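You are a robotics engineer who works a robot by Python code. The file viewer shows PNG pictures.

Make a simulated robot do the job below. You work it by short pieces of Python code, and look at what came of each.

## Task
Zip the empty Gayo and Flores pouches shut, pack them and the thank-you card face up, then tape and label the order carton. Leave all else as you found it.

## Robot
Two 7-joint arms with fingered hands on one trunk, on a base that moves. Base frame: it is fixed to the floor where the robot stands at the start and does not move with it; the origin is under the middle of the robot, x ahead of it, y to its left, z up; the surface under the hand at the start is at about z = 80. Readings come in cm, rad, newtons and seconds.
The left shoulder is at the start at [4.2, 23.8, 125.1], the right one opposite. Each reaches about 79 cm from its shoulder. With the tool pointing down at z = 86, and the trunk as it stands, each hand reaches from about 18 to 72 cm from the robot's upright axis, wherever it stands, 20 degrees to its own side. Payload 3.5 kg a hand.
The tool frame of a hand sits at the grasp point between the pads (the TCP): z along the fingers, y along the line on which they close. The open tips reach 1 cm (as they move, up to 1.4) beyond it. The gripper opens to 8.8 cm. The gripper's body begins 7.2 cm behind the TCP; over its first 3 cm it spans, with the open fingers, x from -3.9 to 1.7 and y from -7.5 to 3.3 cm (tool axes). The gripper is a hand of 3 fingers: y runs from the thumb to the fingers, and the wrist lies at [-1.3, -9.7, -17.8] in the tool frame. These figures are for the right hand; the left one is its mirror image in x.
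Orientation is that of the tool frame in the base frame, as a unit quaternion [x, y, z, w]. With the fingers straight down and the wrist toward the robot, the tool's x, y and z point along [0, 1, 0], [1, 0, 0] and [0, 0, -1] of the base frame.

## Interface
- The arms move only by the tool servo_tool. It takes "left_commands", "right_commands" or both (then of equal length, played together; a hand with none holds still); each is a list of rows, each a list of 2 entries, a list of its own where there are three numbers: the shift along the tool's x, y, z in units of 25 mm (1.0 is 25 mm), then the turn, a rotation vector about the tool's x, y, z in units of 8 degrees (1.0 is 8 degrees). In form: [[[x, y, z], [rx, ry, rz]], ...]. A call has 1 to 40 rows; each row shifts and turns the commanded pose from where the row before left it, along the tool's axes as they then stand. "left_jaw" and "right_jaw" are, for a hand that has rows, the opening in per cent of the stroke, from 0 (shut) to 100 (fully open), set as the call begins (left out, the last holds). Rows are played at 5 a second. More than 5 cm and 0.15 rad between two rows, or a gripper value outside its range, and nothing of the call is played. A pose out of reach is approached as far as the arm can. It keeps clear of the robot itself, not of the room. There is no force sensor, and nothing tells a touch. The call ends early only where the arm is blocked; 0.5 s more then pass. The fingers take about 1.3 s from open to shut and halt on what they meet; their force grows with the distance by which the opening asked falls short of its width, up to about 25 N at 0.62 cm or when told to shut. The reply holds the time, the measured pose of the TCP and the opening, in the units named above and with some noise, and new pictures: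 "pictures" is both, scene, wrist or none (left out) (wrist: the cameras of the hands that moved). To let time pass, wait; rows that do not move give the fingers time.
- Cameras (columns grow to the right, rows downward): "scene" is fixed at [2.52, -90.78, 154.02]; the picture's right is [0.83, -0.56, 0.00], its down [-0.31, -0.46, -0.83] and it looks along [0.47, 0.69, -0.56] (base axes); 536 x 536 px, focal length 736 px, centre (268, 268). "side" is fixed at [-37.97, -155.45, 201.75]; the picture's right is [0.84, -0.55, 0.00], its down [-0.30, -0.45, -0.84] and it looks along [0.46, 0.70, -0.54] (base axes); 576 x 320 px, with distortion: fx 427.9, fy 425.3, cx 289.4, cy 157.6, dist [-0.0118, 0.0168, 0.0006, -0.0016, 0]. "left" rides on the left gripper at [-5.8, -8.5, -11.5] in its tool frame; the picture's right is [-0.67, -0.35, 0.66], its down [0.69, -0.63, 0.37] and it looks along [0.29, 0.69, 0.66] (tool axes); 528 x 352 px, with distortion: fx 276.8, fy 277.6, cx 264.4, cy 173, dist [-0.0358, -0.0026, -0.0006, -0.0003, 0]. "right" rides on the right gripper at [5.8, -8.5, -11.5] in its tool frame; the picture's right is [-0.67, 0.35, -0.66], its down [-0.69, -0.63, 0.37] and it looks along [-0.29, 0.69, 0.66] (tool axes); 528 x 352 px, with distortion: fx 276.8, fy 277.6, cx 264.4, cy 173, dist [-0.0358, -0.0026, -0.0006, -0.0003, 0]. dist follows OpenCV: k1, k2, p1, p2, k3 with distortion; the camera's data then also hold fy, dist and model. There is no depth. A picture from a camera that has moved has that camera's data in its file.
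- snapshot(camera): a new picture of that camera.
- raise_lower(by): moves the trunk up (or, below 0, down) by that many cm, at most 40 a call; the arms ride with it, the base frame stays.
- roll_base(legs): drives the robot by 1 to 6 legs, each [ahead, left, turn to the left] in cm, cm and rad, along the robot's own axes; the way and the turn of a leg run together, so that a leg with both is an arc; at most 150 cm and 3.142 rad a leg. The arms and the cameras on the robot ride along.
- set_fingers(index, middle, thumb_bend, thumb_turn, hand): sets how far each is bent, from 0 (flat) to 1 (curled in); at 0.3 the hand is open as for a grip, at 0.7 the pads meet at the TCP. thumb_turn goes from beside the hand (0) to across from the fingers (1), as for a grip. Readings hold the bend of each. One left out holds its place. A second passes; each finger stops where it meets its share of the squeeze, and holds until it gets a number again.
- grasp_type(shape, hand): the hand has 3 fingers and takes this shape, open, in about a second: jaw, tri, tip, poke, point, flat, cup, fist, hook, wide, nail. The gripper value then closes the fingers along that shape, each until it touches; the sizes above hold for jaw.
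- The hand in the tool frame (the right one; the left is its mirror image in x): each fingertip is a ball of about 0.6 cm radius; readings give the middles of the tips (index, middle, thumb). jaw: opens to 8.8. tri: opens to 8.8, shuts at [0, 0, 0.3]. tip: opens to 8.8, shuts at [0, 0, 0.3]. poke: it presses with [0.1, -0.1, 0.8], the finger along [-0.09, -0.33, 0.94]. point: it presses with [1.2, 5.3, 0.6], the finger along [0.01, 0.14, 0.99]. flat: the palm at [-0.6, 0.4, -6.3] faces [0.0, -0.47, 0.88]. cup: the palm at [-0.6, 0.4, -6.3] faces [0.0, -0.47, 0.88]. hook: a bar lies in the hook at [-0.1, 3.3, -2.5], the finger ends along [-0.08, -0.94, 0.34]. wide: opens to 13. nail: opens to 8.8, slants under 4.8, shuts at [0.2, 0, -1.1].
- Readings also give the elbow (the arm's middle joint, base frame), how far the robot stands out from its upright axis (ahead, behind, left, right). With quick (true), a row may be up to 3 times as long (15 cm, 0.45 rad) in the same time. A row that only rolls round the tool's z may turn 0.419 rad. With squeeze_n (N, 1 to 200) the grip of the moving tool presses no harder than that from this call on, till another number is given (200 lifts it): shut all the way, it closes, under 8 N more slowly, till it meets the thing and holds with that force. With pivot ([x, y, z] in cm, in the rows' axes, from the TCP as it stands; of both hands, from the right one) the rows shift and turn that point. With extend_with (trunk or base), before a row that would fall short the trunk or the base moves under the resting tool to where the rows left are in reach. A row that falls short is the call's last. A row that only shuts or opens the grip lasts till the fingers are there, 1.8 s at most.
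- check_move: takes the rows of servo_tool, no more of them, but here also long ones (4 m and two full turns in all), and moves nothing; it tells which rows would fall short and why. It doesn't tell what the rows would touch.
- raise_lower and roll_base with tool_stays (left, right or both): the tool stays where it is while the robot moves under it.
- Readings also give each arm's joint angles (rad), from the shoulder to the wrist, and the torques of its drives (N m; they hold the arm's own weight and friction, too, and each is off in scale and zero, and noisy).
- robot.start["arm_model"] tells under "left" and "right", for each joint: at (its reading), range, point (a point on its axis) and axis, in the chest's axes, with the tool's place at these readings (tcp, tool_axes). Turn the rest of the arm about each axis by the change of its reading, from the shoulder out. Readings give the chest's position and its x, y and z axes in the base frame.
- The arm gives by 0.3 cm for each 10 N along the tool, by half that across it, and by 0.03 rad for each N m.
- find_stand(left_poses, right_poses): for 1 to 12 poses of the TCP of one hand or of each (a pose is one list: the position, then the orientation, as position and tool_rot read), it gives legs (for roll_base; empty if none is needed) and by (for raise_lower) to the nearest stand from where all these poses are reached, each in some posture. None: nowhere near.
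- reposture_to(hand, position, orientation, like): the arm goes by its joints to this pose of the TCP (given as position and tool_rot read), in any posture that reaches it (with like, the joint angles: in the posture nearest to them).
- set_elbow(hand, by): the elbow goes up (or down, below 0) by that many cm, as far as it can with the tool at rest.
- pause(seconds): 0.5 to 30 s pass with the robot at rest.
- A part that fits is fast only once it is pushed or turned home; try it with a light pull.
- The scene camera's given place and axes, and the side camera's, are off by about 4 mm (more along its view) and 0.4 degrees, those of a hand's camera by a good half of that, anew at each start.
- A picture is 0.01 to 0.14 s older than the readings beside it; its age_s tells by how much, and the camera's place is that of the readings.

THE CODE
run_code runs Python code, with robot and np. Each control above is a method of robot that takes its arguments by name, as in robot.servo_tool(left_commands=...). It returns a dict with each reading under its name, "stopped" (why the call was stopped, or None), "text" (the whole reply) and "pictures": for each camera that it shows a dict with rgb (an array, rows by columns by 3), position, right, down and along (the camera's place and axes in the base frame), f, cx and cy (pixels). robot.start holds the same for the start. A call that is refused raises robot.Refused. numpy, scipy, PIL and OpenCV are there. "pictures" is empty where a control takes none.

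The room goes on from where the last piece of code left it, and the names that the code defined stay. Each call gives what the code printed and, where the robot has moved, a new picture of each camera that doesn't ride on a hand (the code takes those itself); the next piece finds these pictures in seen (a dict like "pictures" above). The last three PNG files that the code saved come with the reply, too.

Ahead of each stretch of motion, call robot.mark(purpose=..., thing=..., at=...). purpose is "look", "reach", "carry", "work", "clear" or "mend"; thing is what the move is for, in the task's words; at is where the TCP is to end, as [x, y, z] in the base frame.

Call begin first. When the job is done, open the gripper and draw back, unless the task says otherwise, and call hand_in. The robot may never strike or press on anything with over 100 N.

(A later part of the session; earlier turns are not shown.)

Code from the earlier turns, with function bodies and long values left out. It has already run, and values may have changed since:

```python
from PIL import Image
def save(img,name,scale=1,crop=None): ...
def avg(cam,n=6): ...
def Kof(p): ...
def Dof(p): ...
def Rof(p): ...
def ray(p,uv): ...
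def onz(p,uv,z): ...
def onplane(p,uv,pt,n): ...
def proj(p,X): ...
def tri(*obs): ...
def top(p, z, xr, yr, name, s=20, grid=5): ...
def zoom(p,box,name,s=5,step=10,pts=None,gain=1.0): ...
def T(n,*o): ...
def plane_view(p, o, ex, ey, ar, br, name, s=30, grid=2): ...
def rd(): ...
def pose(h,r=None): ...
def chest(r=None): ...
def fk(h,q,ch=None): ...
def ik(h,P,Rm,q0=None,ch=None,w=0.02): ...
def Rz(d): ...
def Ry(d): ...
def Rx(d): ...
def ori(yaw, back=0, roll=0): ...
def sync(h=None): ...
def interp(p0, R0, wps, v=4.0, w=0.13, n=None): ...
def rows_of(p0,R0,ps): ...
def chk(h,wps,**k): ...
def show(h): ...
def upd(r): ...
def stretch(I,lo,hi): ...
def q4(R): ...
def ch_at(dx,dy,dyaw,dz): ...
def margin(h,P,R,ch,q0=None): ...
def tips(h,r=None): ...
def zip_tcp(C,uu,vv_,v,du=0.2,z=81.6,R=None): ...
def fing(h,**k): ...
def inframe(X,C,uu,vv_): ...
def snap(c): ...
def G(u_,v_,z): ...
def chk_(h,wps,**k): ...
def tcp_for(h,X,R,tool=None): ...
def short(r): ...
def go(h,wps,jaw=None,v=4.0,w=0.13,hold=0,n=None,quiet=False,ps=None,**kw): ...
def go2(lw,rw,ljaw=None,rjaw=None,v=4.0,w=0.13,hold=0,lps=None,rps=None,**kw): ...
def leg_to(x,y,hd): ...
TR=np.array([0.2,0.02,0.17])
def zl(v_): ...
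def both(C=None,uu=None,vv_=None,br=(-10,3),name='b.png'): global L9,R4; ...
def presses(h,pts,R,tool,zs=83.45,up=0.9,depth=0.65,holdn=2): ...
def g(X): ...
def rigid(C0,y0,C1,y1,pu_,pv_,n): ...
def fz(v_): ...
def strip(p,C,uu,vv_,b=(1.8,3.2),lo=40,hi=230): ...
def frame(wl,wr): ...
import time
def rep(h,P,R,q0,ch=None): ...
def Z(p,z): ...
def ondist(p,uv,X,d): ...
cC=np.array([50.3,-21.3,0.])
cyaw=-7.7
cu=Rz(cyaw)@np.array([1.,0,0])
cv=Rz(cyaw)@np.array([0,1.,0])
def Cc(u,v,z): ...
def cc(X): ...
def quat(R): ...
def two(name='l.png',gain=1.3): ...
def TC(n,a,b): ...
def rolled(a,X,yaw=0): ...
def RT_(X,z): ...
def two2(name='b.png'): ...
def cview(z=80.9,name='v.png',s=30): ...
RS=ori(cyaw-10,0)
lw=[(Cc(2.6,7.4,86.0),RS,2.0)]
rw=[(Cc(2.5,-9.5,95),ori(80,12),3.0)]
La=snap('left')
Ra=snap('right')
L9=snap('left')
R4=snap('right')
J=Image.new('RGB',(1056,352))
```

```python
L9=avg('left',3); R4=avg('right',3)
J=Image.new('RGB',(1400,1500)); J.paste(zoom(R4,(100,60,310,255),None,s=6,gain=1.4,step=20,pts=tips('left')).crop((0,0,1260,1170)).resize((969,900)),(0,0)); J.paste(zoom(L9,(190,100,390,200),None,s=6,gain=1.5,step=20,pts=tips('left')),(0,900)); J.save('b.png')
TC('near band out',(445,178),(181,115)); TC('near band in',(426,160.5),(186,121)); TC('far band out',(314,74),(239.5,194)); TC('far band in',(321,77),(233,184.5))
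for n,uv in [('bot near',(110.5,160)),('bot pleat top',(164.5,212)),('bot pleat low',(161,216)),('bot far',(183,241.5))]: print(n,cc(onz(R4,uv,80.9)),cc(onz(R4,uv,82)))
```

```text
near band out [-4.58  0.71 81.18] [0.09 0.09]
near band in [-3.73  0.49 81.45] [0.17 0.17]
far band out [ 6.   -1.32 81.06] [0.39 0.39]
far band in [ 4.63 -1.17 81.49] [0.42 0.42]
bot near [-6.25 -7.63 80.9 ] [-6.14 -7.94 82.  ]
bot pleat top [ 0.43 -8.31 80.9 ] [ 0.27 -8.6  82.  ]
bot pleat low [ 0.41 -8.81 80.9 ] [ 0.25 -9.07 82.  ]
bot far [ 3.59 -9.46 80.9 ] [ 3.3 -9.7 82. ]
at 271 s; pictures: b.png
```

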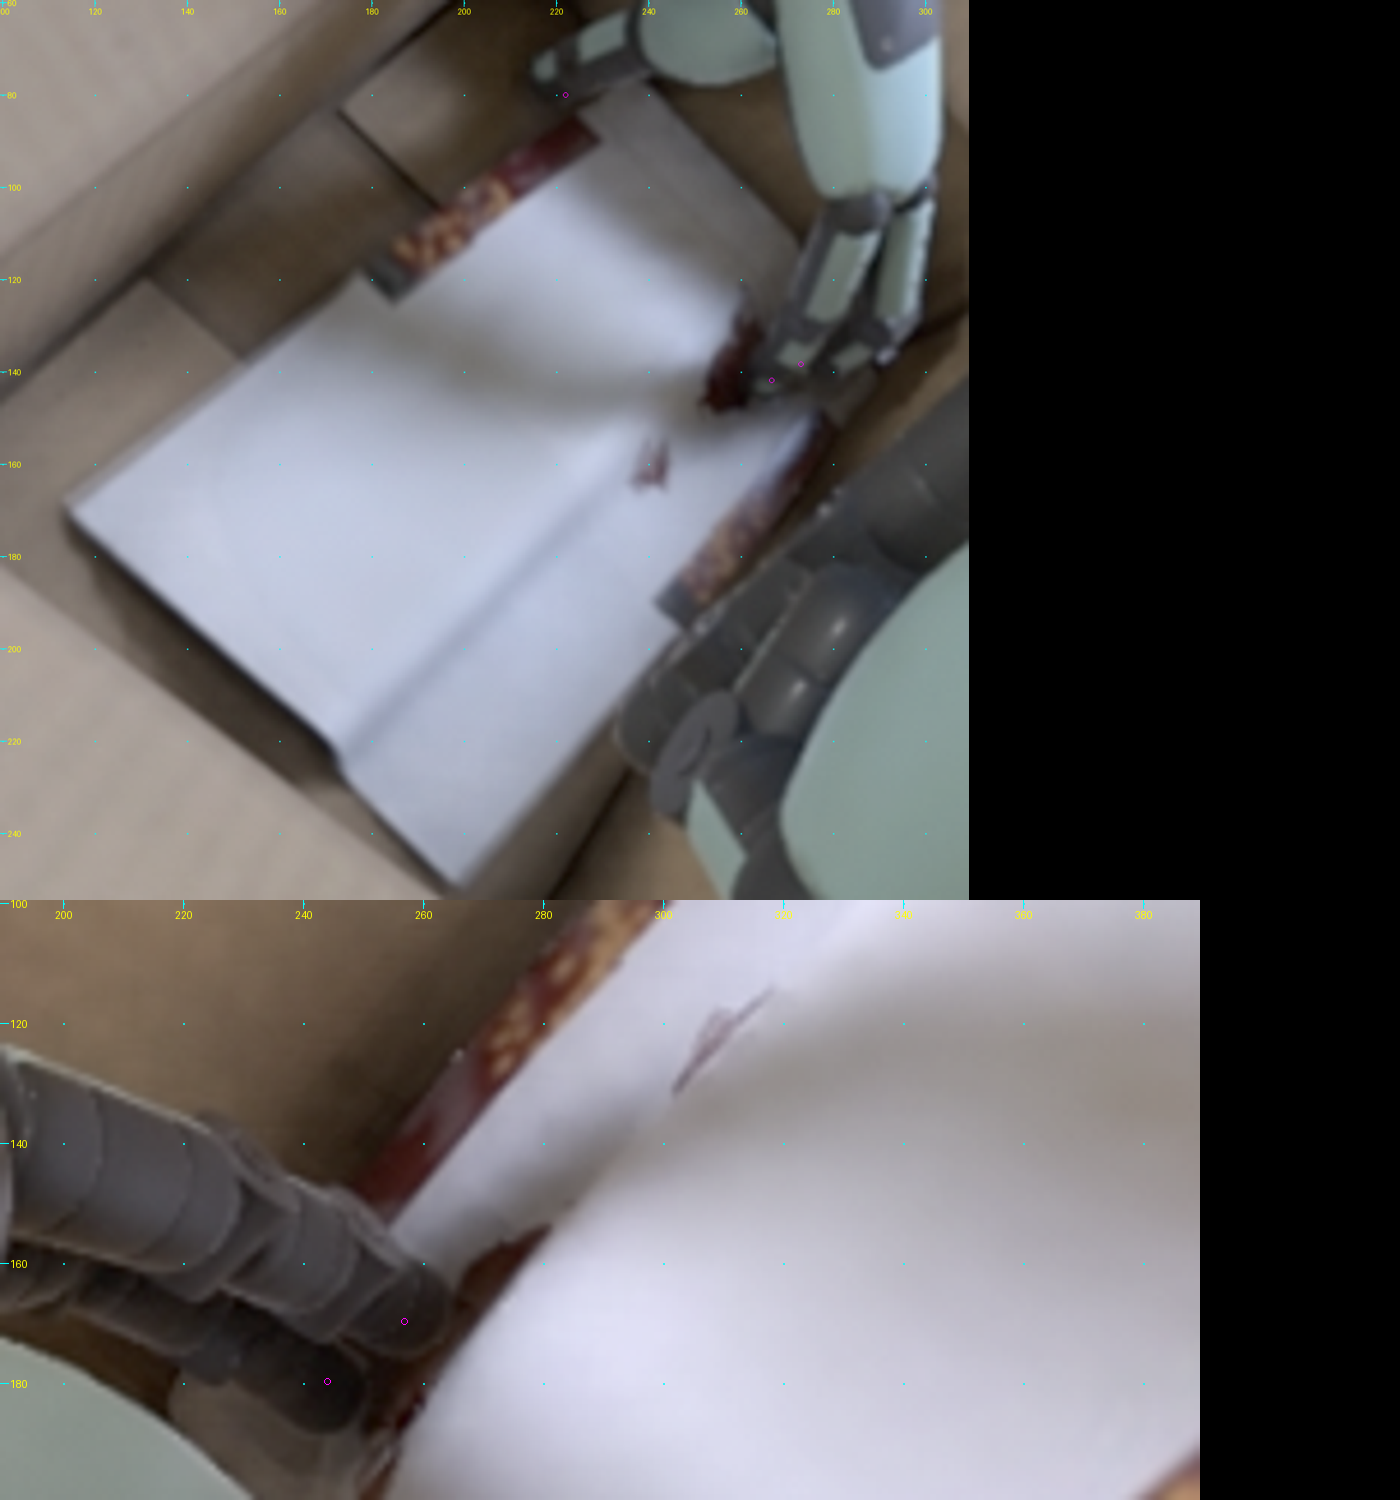

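```python
robot.mark(purpose='clear',thing='Flores pouch',at=Cc(0.2,7.2,85).tolist())
r=go('left',[(Cc(0.3,7.4,82.2),RS,0.5),(Cc(0.2,7.2,85.0),RS,1.4)],hold=2)
time.sleep(1.0)
L9=snap('left'); R4=snap('right'); two(); cview(); print(cc(tips('left')))
```

```text
left t 272.6 pos [ 51.4  -14.17  84.85] err [-0.06  0.02 -0.15] rot err deg [ 0.12  0.23 -0.12] w 8.04 bend [0.32, 0.32, 0.34, 0.97] tips [[-0.49, 4.77, 0.3], [0.89, 4.67, 0.43], [0.02, -4.8, 0.18]] 
  q [1.124, 0.309, -1.323, 1.791, 0.965, -1.801, 1.993] tq [11.32, 0.56, 4.95, 2.62, -0.39, -0.03, 0.06] elbow [44.25, 18.77, 103.95] stopped None
[[ 4.74  5.89 84.53]
 [ 4.89  7.27 84.4 ]
 [-4.59  8.08 84.69]]
at 273 s; pictures: scene, side, l.png, v.png
```

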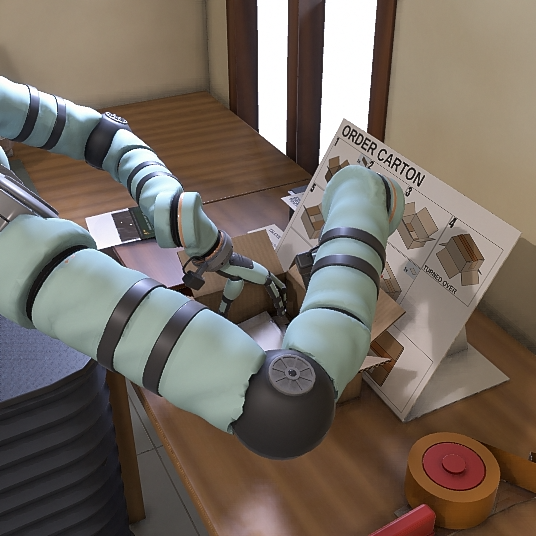

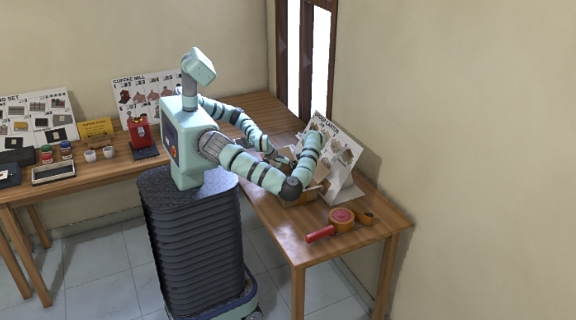

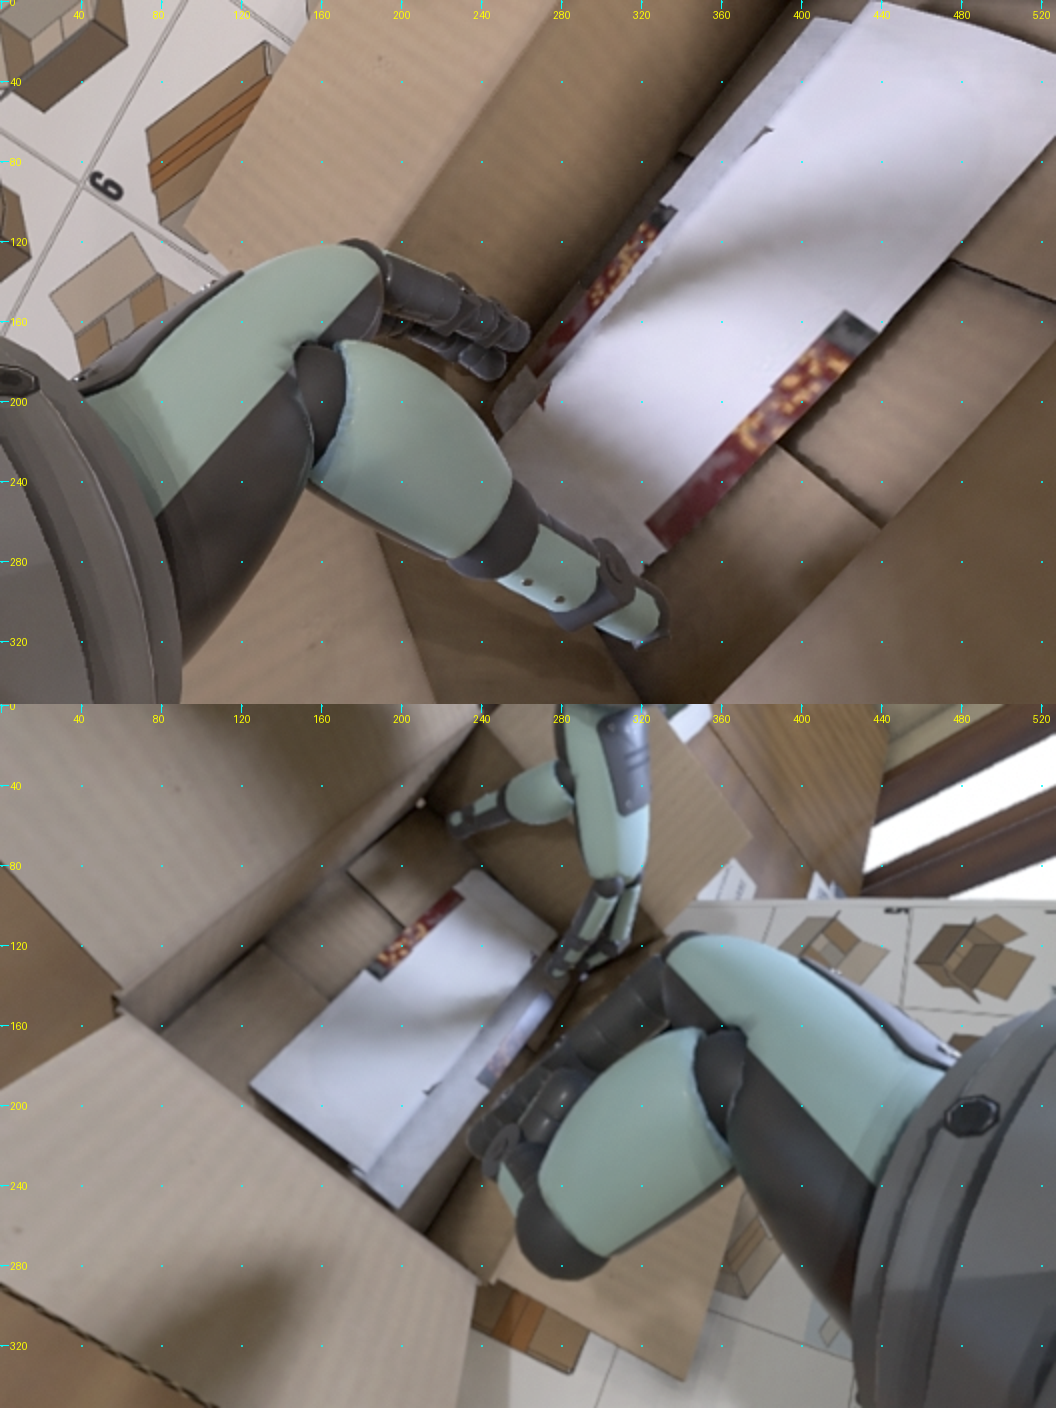

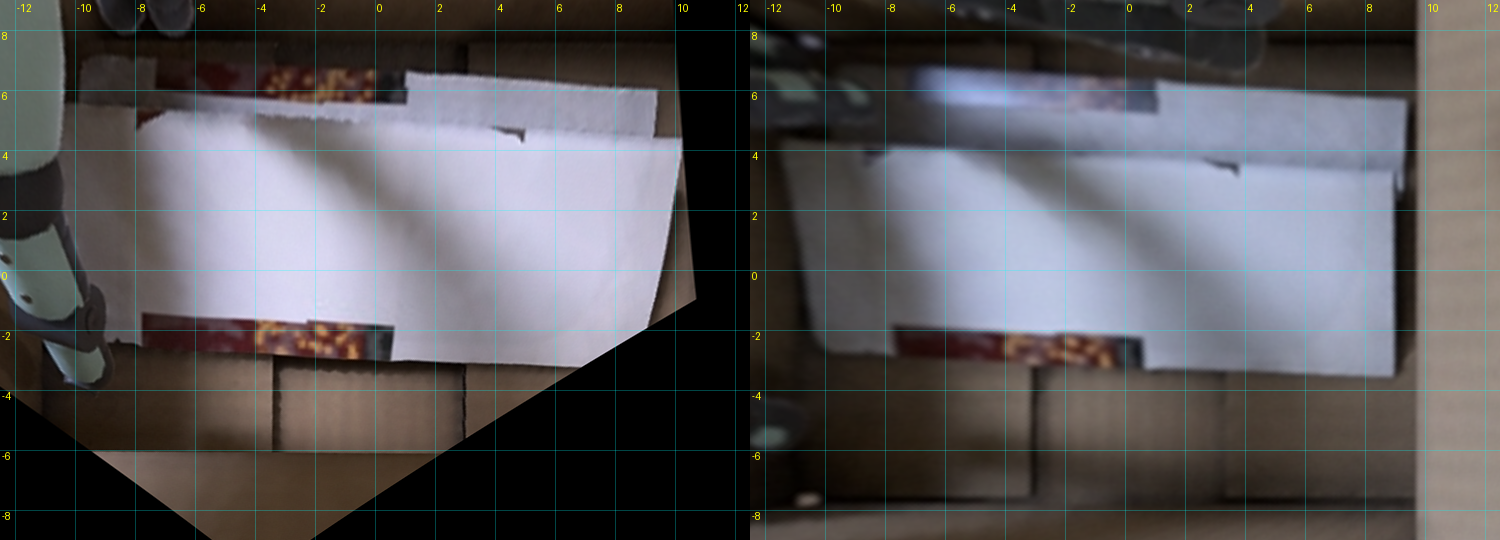

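```python
RS=ori(cyaw-3,-2.0)
robot.mark(purpose='mend',thing='Flores pouch (spread its pleat)',at=Cc(1.15,7.6,81.0).tolist())
fing('left',index=0.31,middle=0.31,thumb_bend=0.67)
r=go('left',[(Cc(1.15,7.6,82.6),RS,1.3),(Cc(1.15,7.6,81.0),RS,0.55)])
print(cc(tips('left')))
La=snap('left'); Ra=snap('right')
fing('left',thumb_bend=0.3)
print(cc(tips('left')))
L9=snap('left'); R4=snap('right'); two(); cview()
J=Image.new('RGB',(1056,352)); J.paste(Image.fromarray(La['rgb']),(0,0)); J.paste(Image.fromarray(Ra['rgb']),(528,0)); J.save('b.png')
```

```text
left t 273.5 bend [0.32, 0.32, 0.67, 0.98] w 4.46 tips [[-0.49, 4.77, 0.3], [0.88, 4.83, 0.39], [-0.54, -1.24, 0.26]] None
left t 275.2 pos [ 52.28 -13.94  81.56] err [-0.18 -0.02  0.56] rot err deg [ 0.03  0.04 -0.33] w 4.08 bend [0.32, 0.32, 0.66, 0.99] tips [[-0.49, 4.77, 0.3], [0.92, 4.72, 0.35], [-0.42, -0.75, 0.13]] 
  q [1.065, 0.258, -1.356, 1.681, 0.846, -1.792, 2.08] tq [5.16, 2.53, 0.39, -0.87, 0.79, 0.26, -0.01] elbow [42.9, 17.92, 101.75] stopped None
[[ 5.72  6.79 81.42]
 [ 5.75  8.2  81.37]
 [ 0.21  7.18 81.4 ]]
left t 276.7 bend [0.32, 0.31, 0.38, 1.0] w 8.25 tips [[-0.47, 4.89, 0.2], [0.84, 4.89, 0.24], [0.38, -4.81, 0.17]] None
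[[ 5.99  6.78 81.44]
 [ 6.07  8.09 81.41]
 [-3.64  8.17 81.29]]
at 277 s; pictures: scene, side, l.png, v.png, b.png
```

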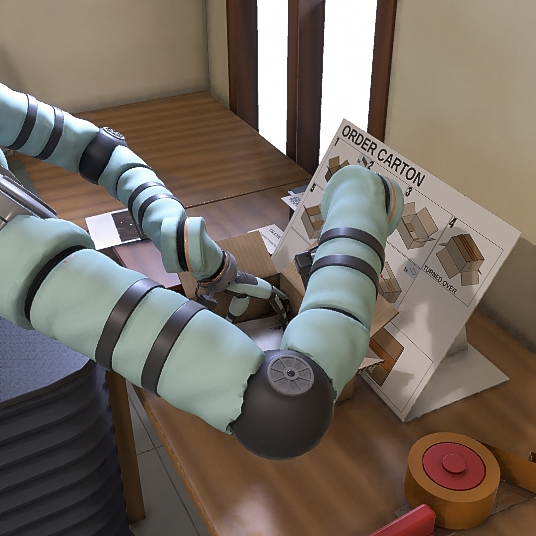

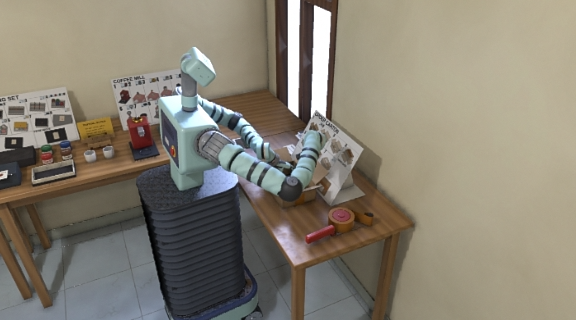

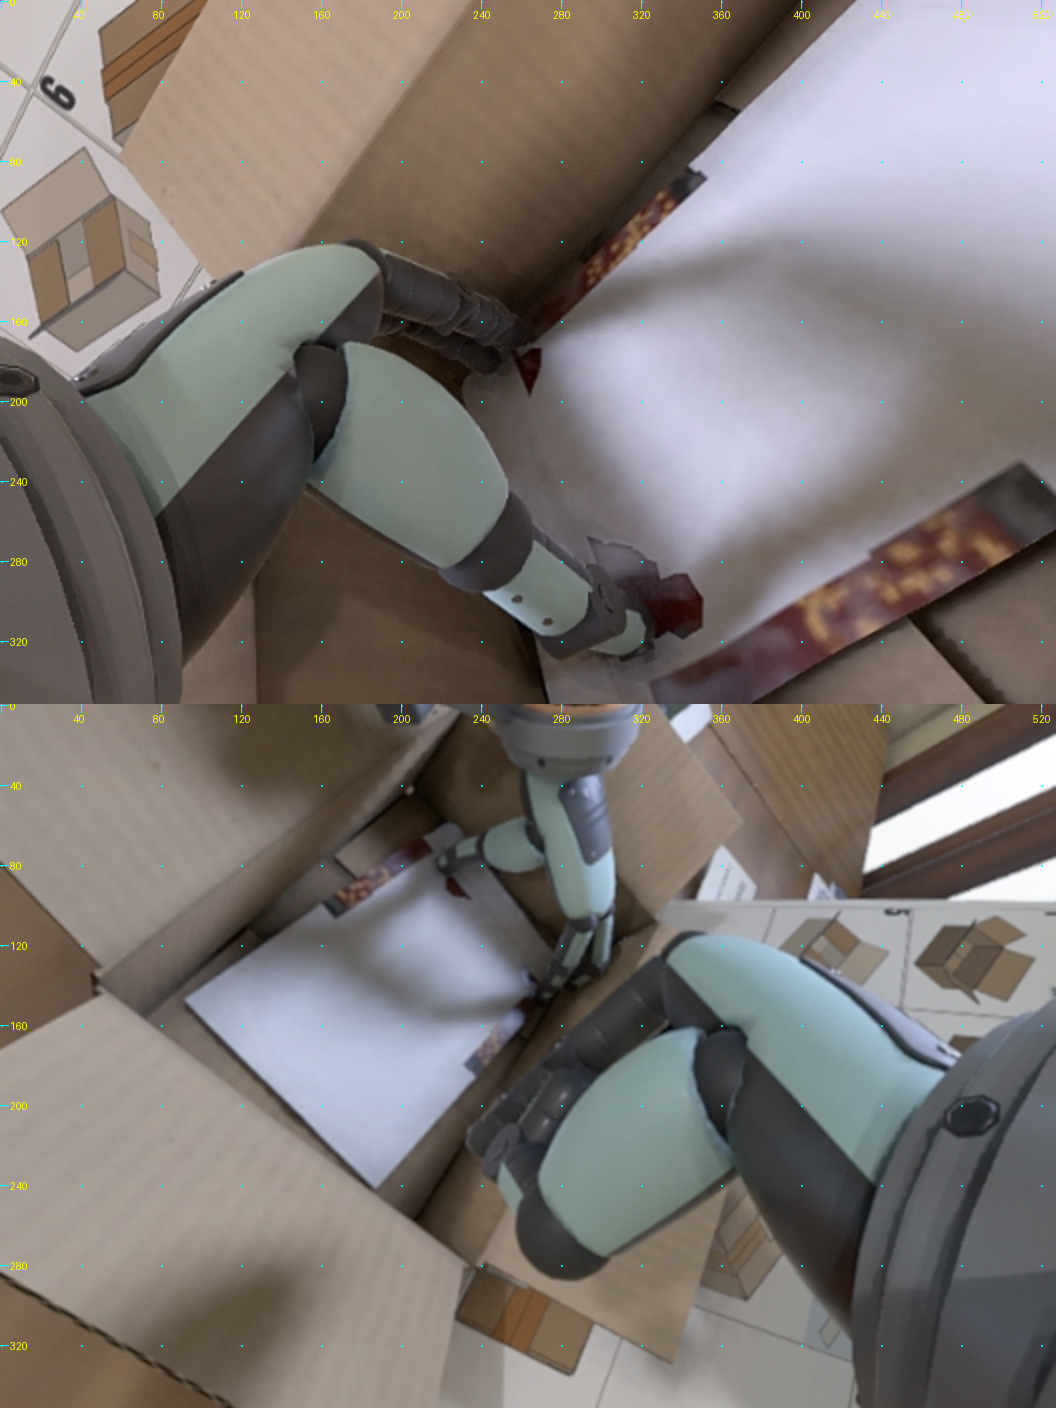

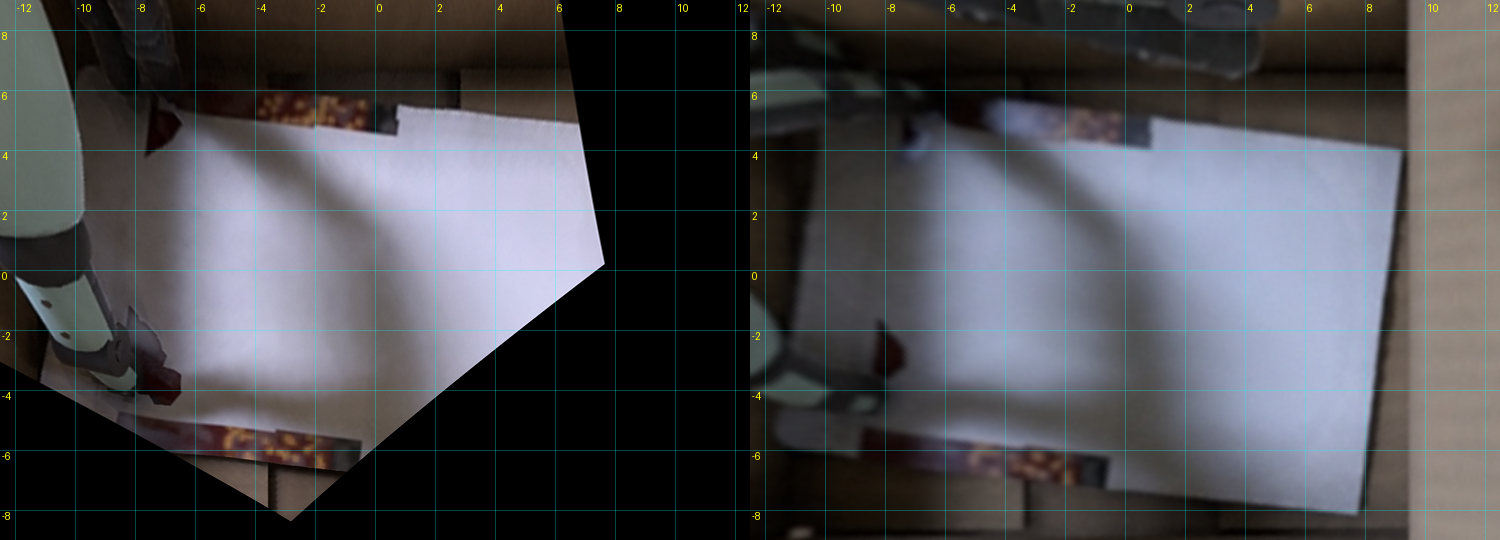

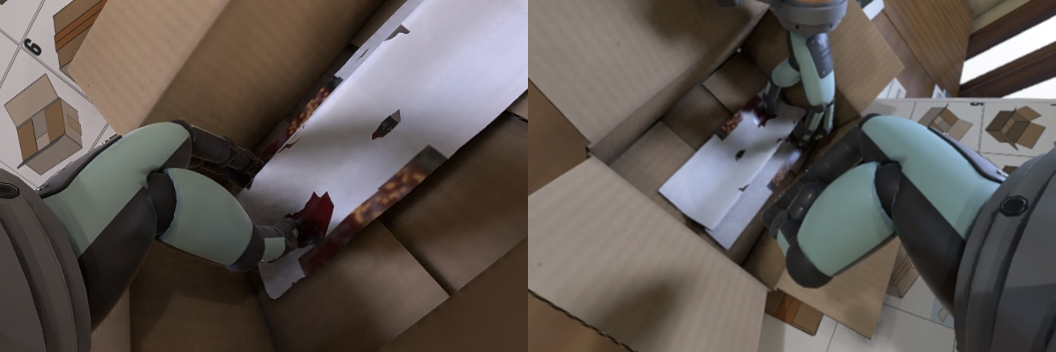

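```python
robot.mark(purpose='clear',thing='Flores pouch',at=Cc(0.0,6.5,86).tolist())
r=go('left',[(Cc(1.15,7.6,82.1),RS,0.55),(Cc(0.0,6.5,86.0),RS,1.5)],hold=2)
time.sleep(1.0)
L9=snap('left'); R4=snap('right'); two(); cview(); print(cc(tips('left')))
```

```text
left t 278.8 pos [ 51.12 -14.82  85.94] err [-0.05  0.04 -0.06] rot err deg [ 0.39  0.34 -0.33] w 8.31 bend [0.32, 0.31, 0.33, 0.97] tips [[-0.45, 4.78, 0.35], [0.84, 4.87, 0.42], [-0.03, -5.0, 0.14]] 
  q [1.098, 0.239, -1.286, 1.778, 0.986, -1.99, 2.154] tq [10.41, 0.71, 4.67, 2.74, -0.38, -0.14, 0.06] elbow [43.71, 17.14, 102.72] stopped None
[[ 4.7   5.81 85.72]
 [ 4.86  7.09 85.66]
 [-5.04  6.79 85.66]]
at 279 s; pictures: scene, side, l.png, v.png
```

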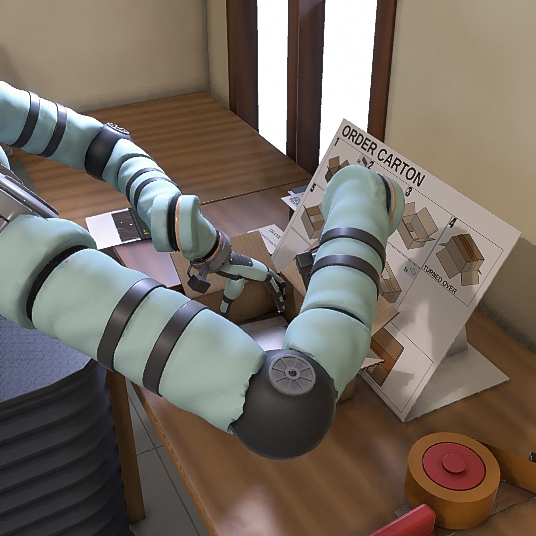

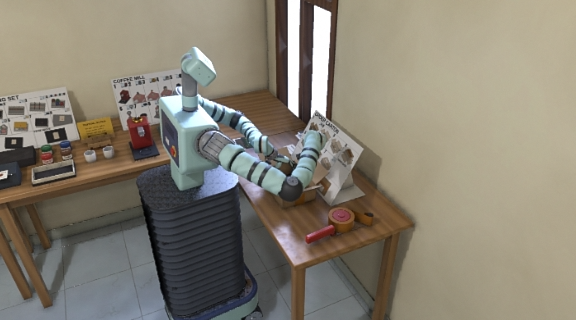

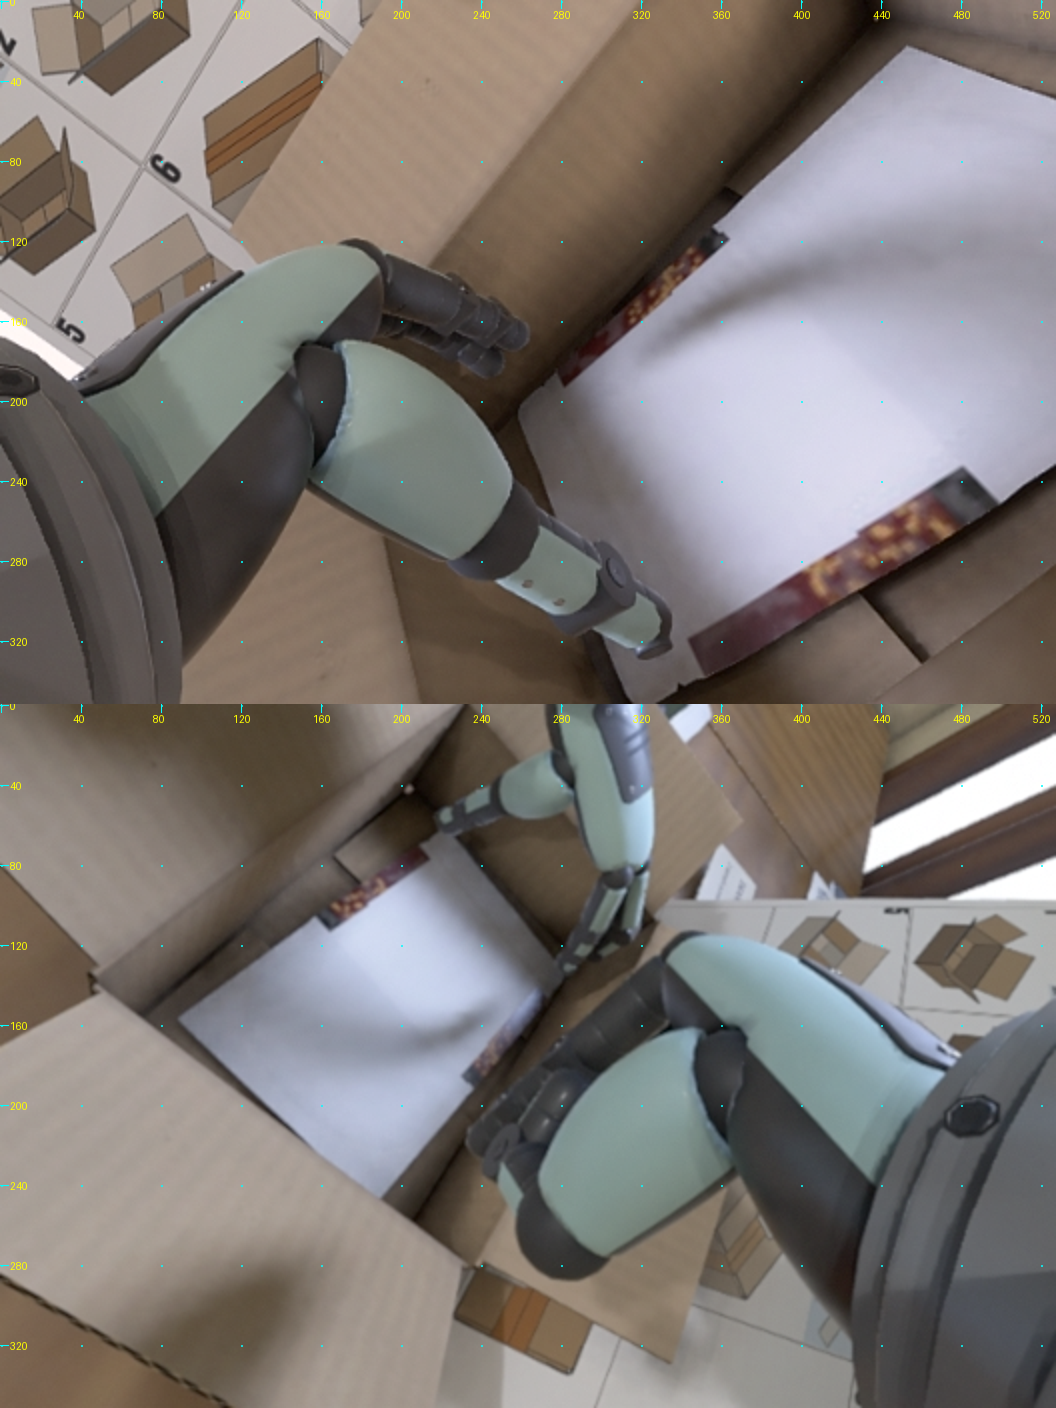

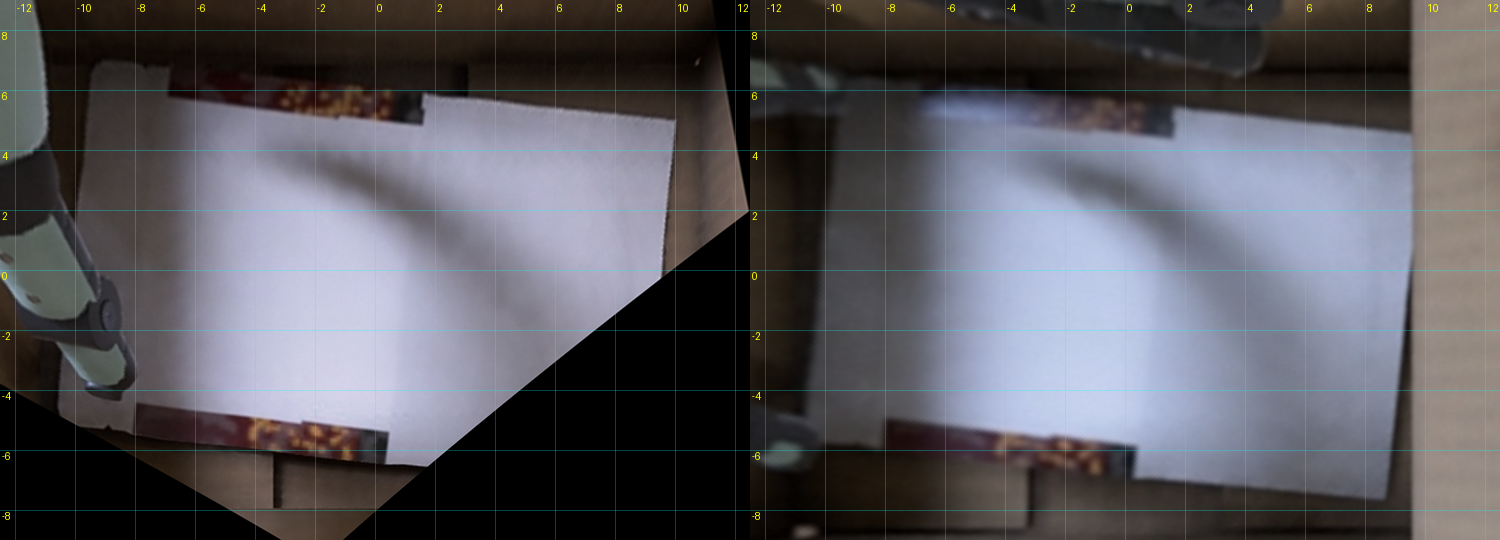

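```python
for n,a,b in [('far right floor corner',(430,14),(206,262))]: pass
cC=cC-cu*0.95
RS=ori(cyaw-5,0); RS2=ori(cyaw+0.5,0)
robot.mark(purpose='mend',thing='Flores pouch (turn it face up)',at=Cc(0.8,6.2,81.65).tolist())
r=go('left',[(Cc(3.3,6.2,84.0),RS,1.0),(Cc(3.3,6.2,82.2),RS,0.9),(Cc(3.3,6.2,81.62),RS,0.4),(Cc(0.75,6.7,81.62),RS2,0.6),(Cc(0.75,6.7,82.4),RS2,0.8),(Cc(1.8,6.3,90.0),ori(cyaw,8),2.6)],jaw=40)
L9=snap('left'); R4=snap('right'); two(); cview(); print(cc(tips('left')))
```

```text
left t 282.6 pos [ 51.81 -15.22  89.96] err [-0.18 -0.05 -0.04] rot err deg [ 0.35  0.35 -0.37] w 3.3 bend [0.54, 0.54, 0.56, 1.0] tips [[-0.48, 2.34, 0.33], [0.94, 2.25, 0.35], [-0.04, -2.36, 0.34]] 
  q [1.169, 0.209, -1.126, 1.709, 1.306, -2.136, 2.159] tq [11.77, 0.39, 4.67, 2.91, -0.3, -0.16, 0.08] elbow [44.72, 15.35, 104.83] stopped None
[[ 3.9   5.74 89.29]
 [ 3.81  7.16 89.29]
 [-0.75  6.2  89.97]]
at 283 s; pictures: scene, side, l.png, v.png
```

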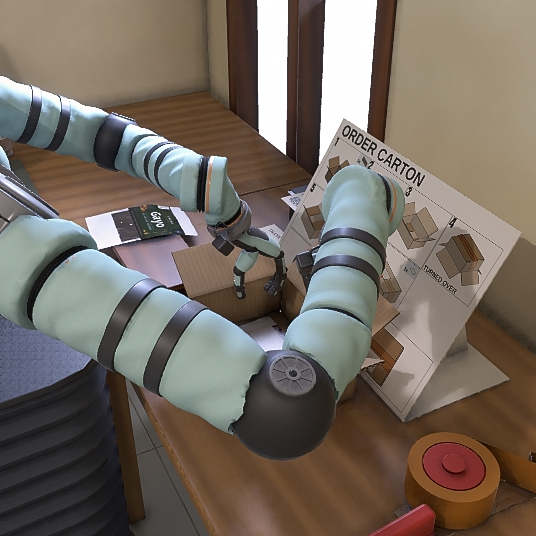

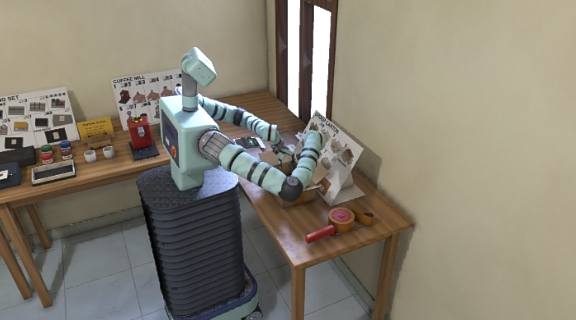

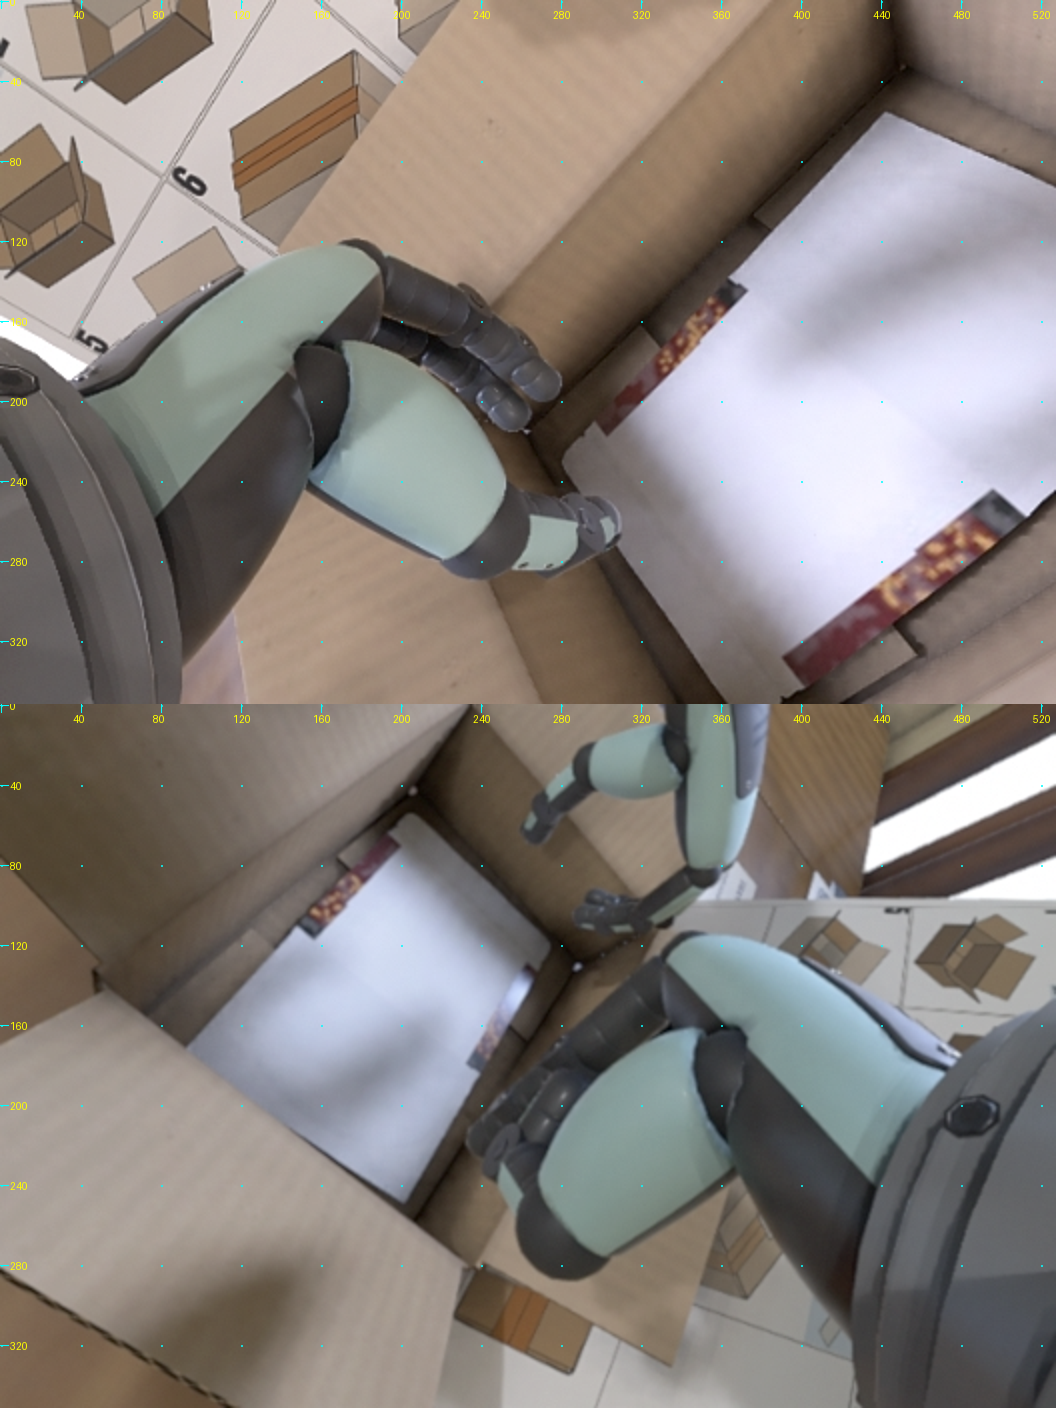

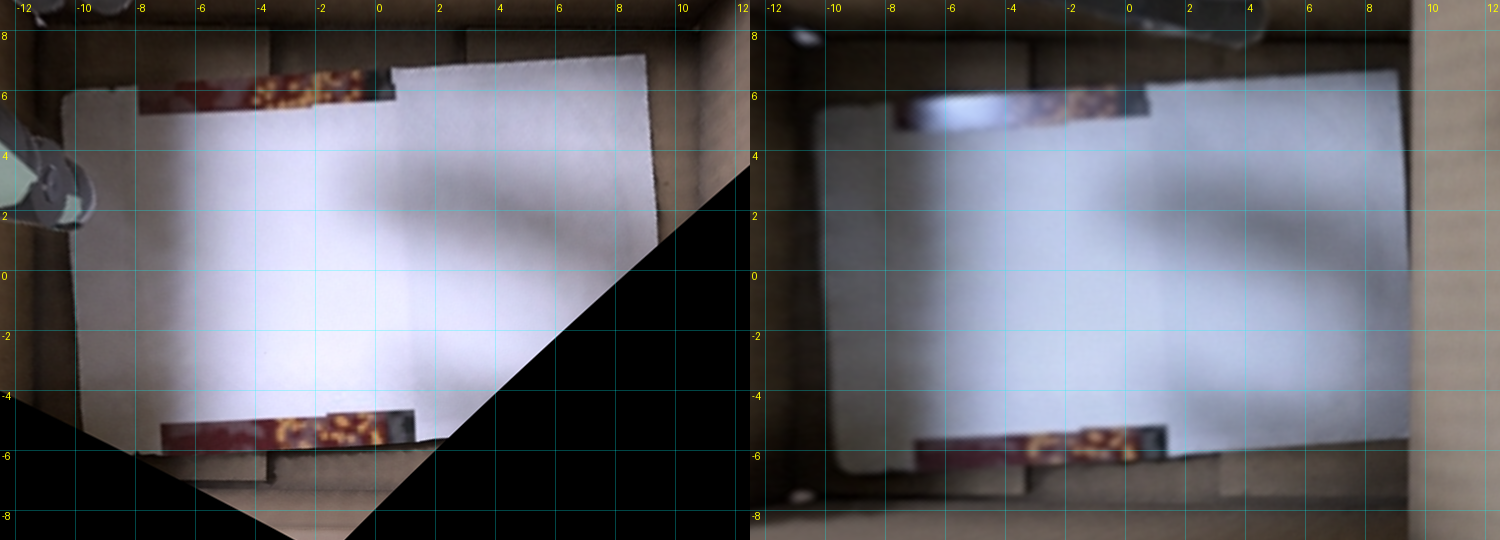

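```python
Ra_,Rb_=ori(cyaw+2,0),ori(cyaw-1.5,0)
robot.mark(purpose='mend',thing='Flores pouch (turn it face up)',at=Cc(0.6,4.6,81.6).tolist())
lw=[(Cc(2.4,4.7,82.4),Ra_,2.6),(Cc(2.4,4.7,81.58),Ra_,0.42),(Cc(0.65,4.7,81.58),Rb_,0.45),(Cc(0.65,4.7,82.4),Rb_,0.8),(Cc(2.3,6.3,91.5),ori(cyaw,12),2.6)]
r=go('left',lw)
L9=snap('left'); R4=snap('right'); cview()
```

```text
left t 285.9 pos [ 52.49 -15.39  91.39] err [ 0.01 -0.15 -0.11] rot err deg [-0.    0.21 -0.21] w 3.52 bend [0.54, 0.54, 0.54, 1.0] tips [[-0.48, 2.39, 0.33], [0.86, 2.43, 0.23], [-0.04, -2.36, 0.34]] 
  q [1.208, 0.211, -1.077, 1.662, 1.41, -2.145, 2.126] tq [12.16, 0.92, 4.64, 2.45, -0.33, -0.11, 0.1] elbow [45.28, 15.02, 106.23] stopped None
at 286 s; pictures: scene, side, v.png
```

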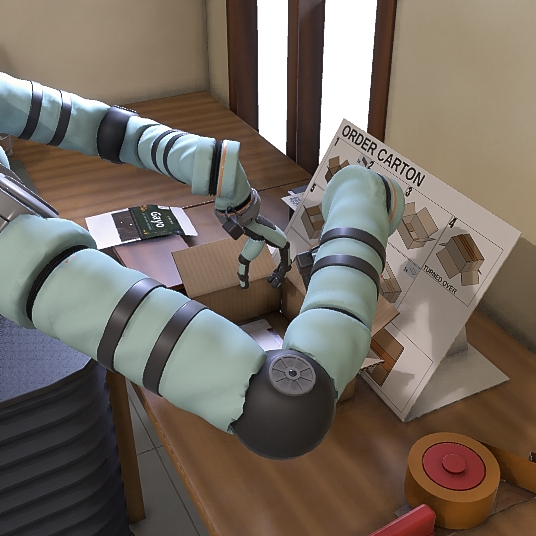

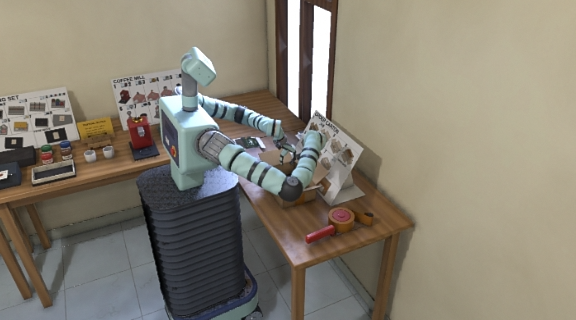

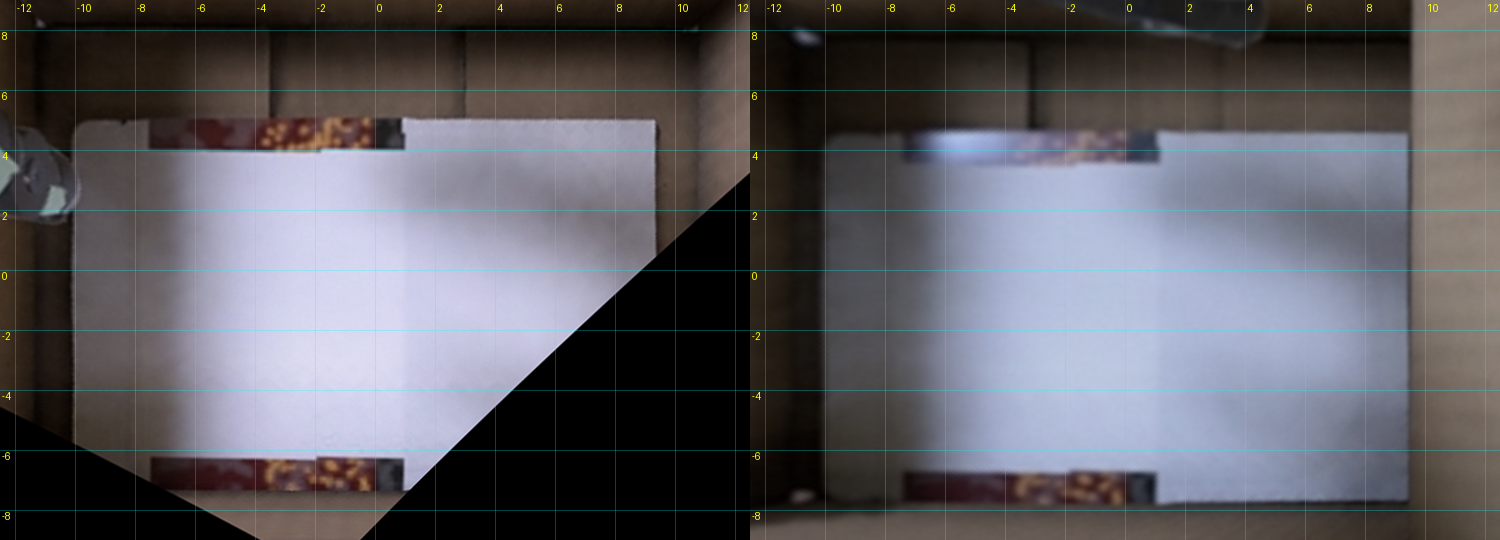

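```python
def rp(u,v,z,b,yaw=82): 
    R_=ori(yaw,b); return (tcp_for('right',Cc(u,v,z),R_,TR),R_)
rw=[rp(-1.5,-7.6,86,20)+(3.0,),rp(-1.5,-7.8,82.0,20)+(2.0,),rp(-1.5,-7.8,81.25,20)+(0.4,),rp(-1.5,-3.5,81.25,4)+(0.6,),rp(-1.5,-2.6,80.92,0)+(0.45,),rp(-1.5,-1.4,80.9,-4)+(0.6,)]
print(chk_('right',rw))
robot.mark(purpose='mend',thing='Flores pouch (bow it up to turn it over)',at=rw[-1][0].tolist())
r=go('right',rw); print(cc(tips('right')[0]))
L9=snap('left'); R4=snap('right'); two(); cview()
```

```text
every row is in reach
right t 290.8 pos [ 47.97 -22.53  81.57] err [ 0.09 -0.11  0.5 ] rot err deg [ 0.02  0.05 -0.03] w 0.01 bend [0.72, 0.93, 1.0, 1.0] tips [[0.15, -0.12, 0.25], [-0.73, -0.27, -3.89], [0.49, -0.3, -3.48]] 
  q [0.433, 0.852, -0.59, 1.88, 1.773, -1.311, -0.497] tq [4.06, 2.78, 1.98, 2.36, -0.05, -0.07, -0.08] elbow [23.76, -49.69, 99.17] stopped None
[-1.35 -1.63 81.31]
at 291 s; pictures: scene, side, l.png, v.png
```

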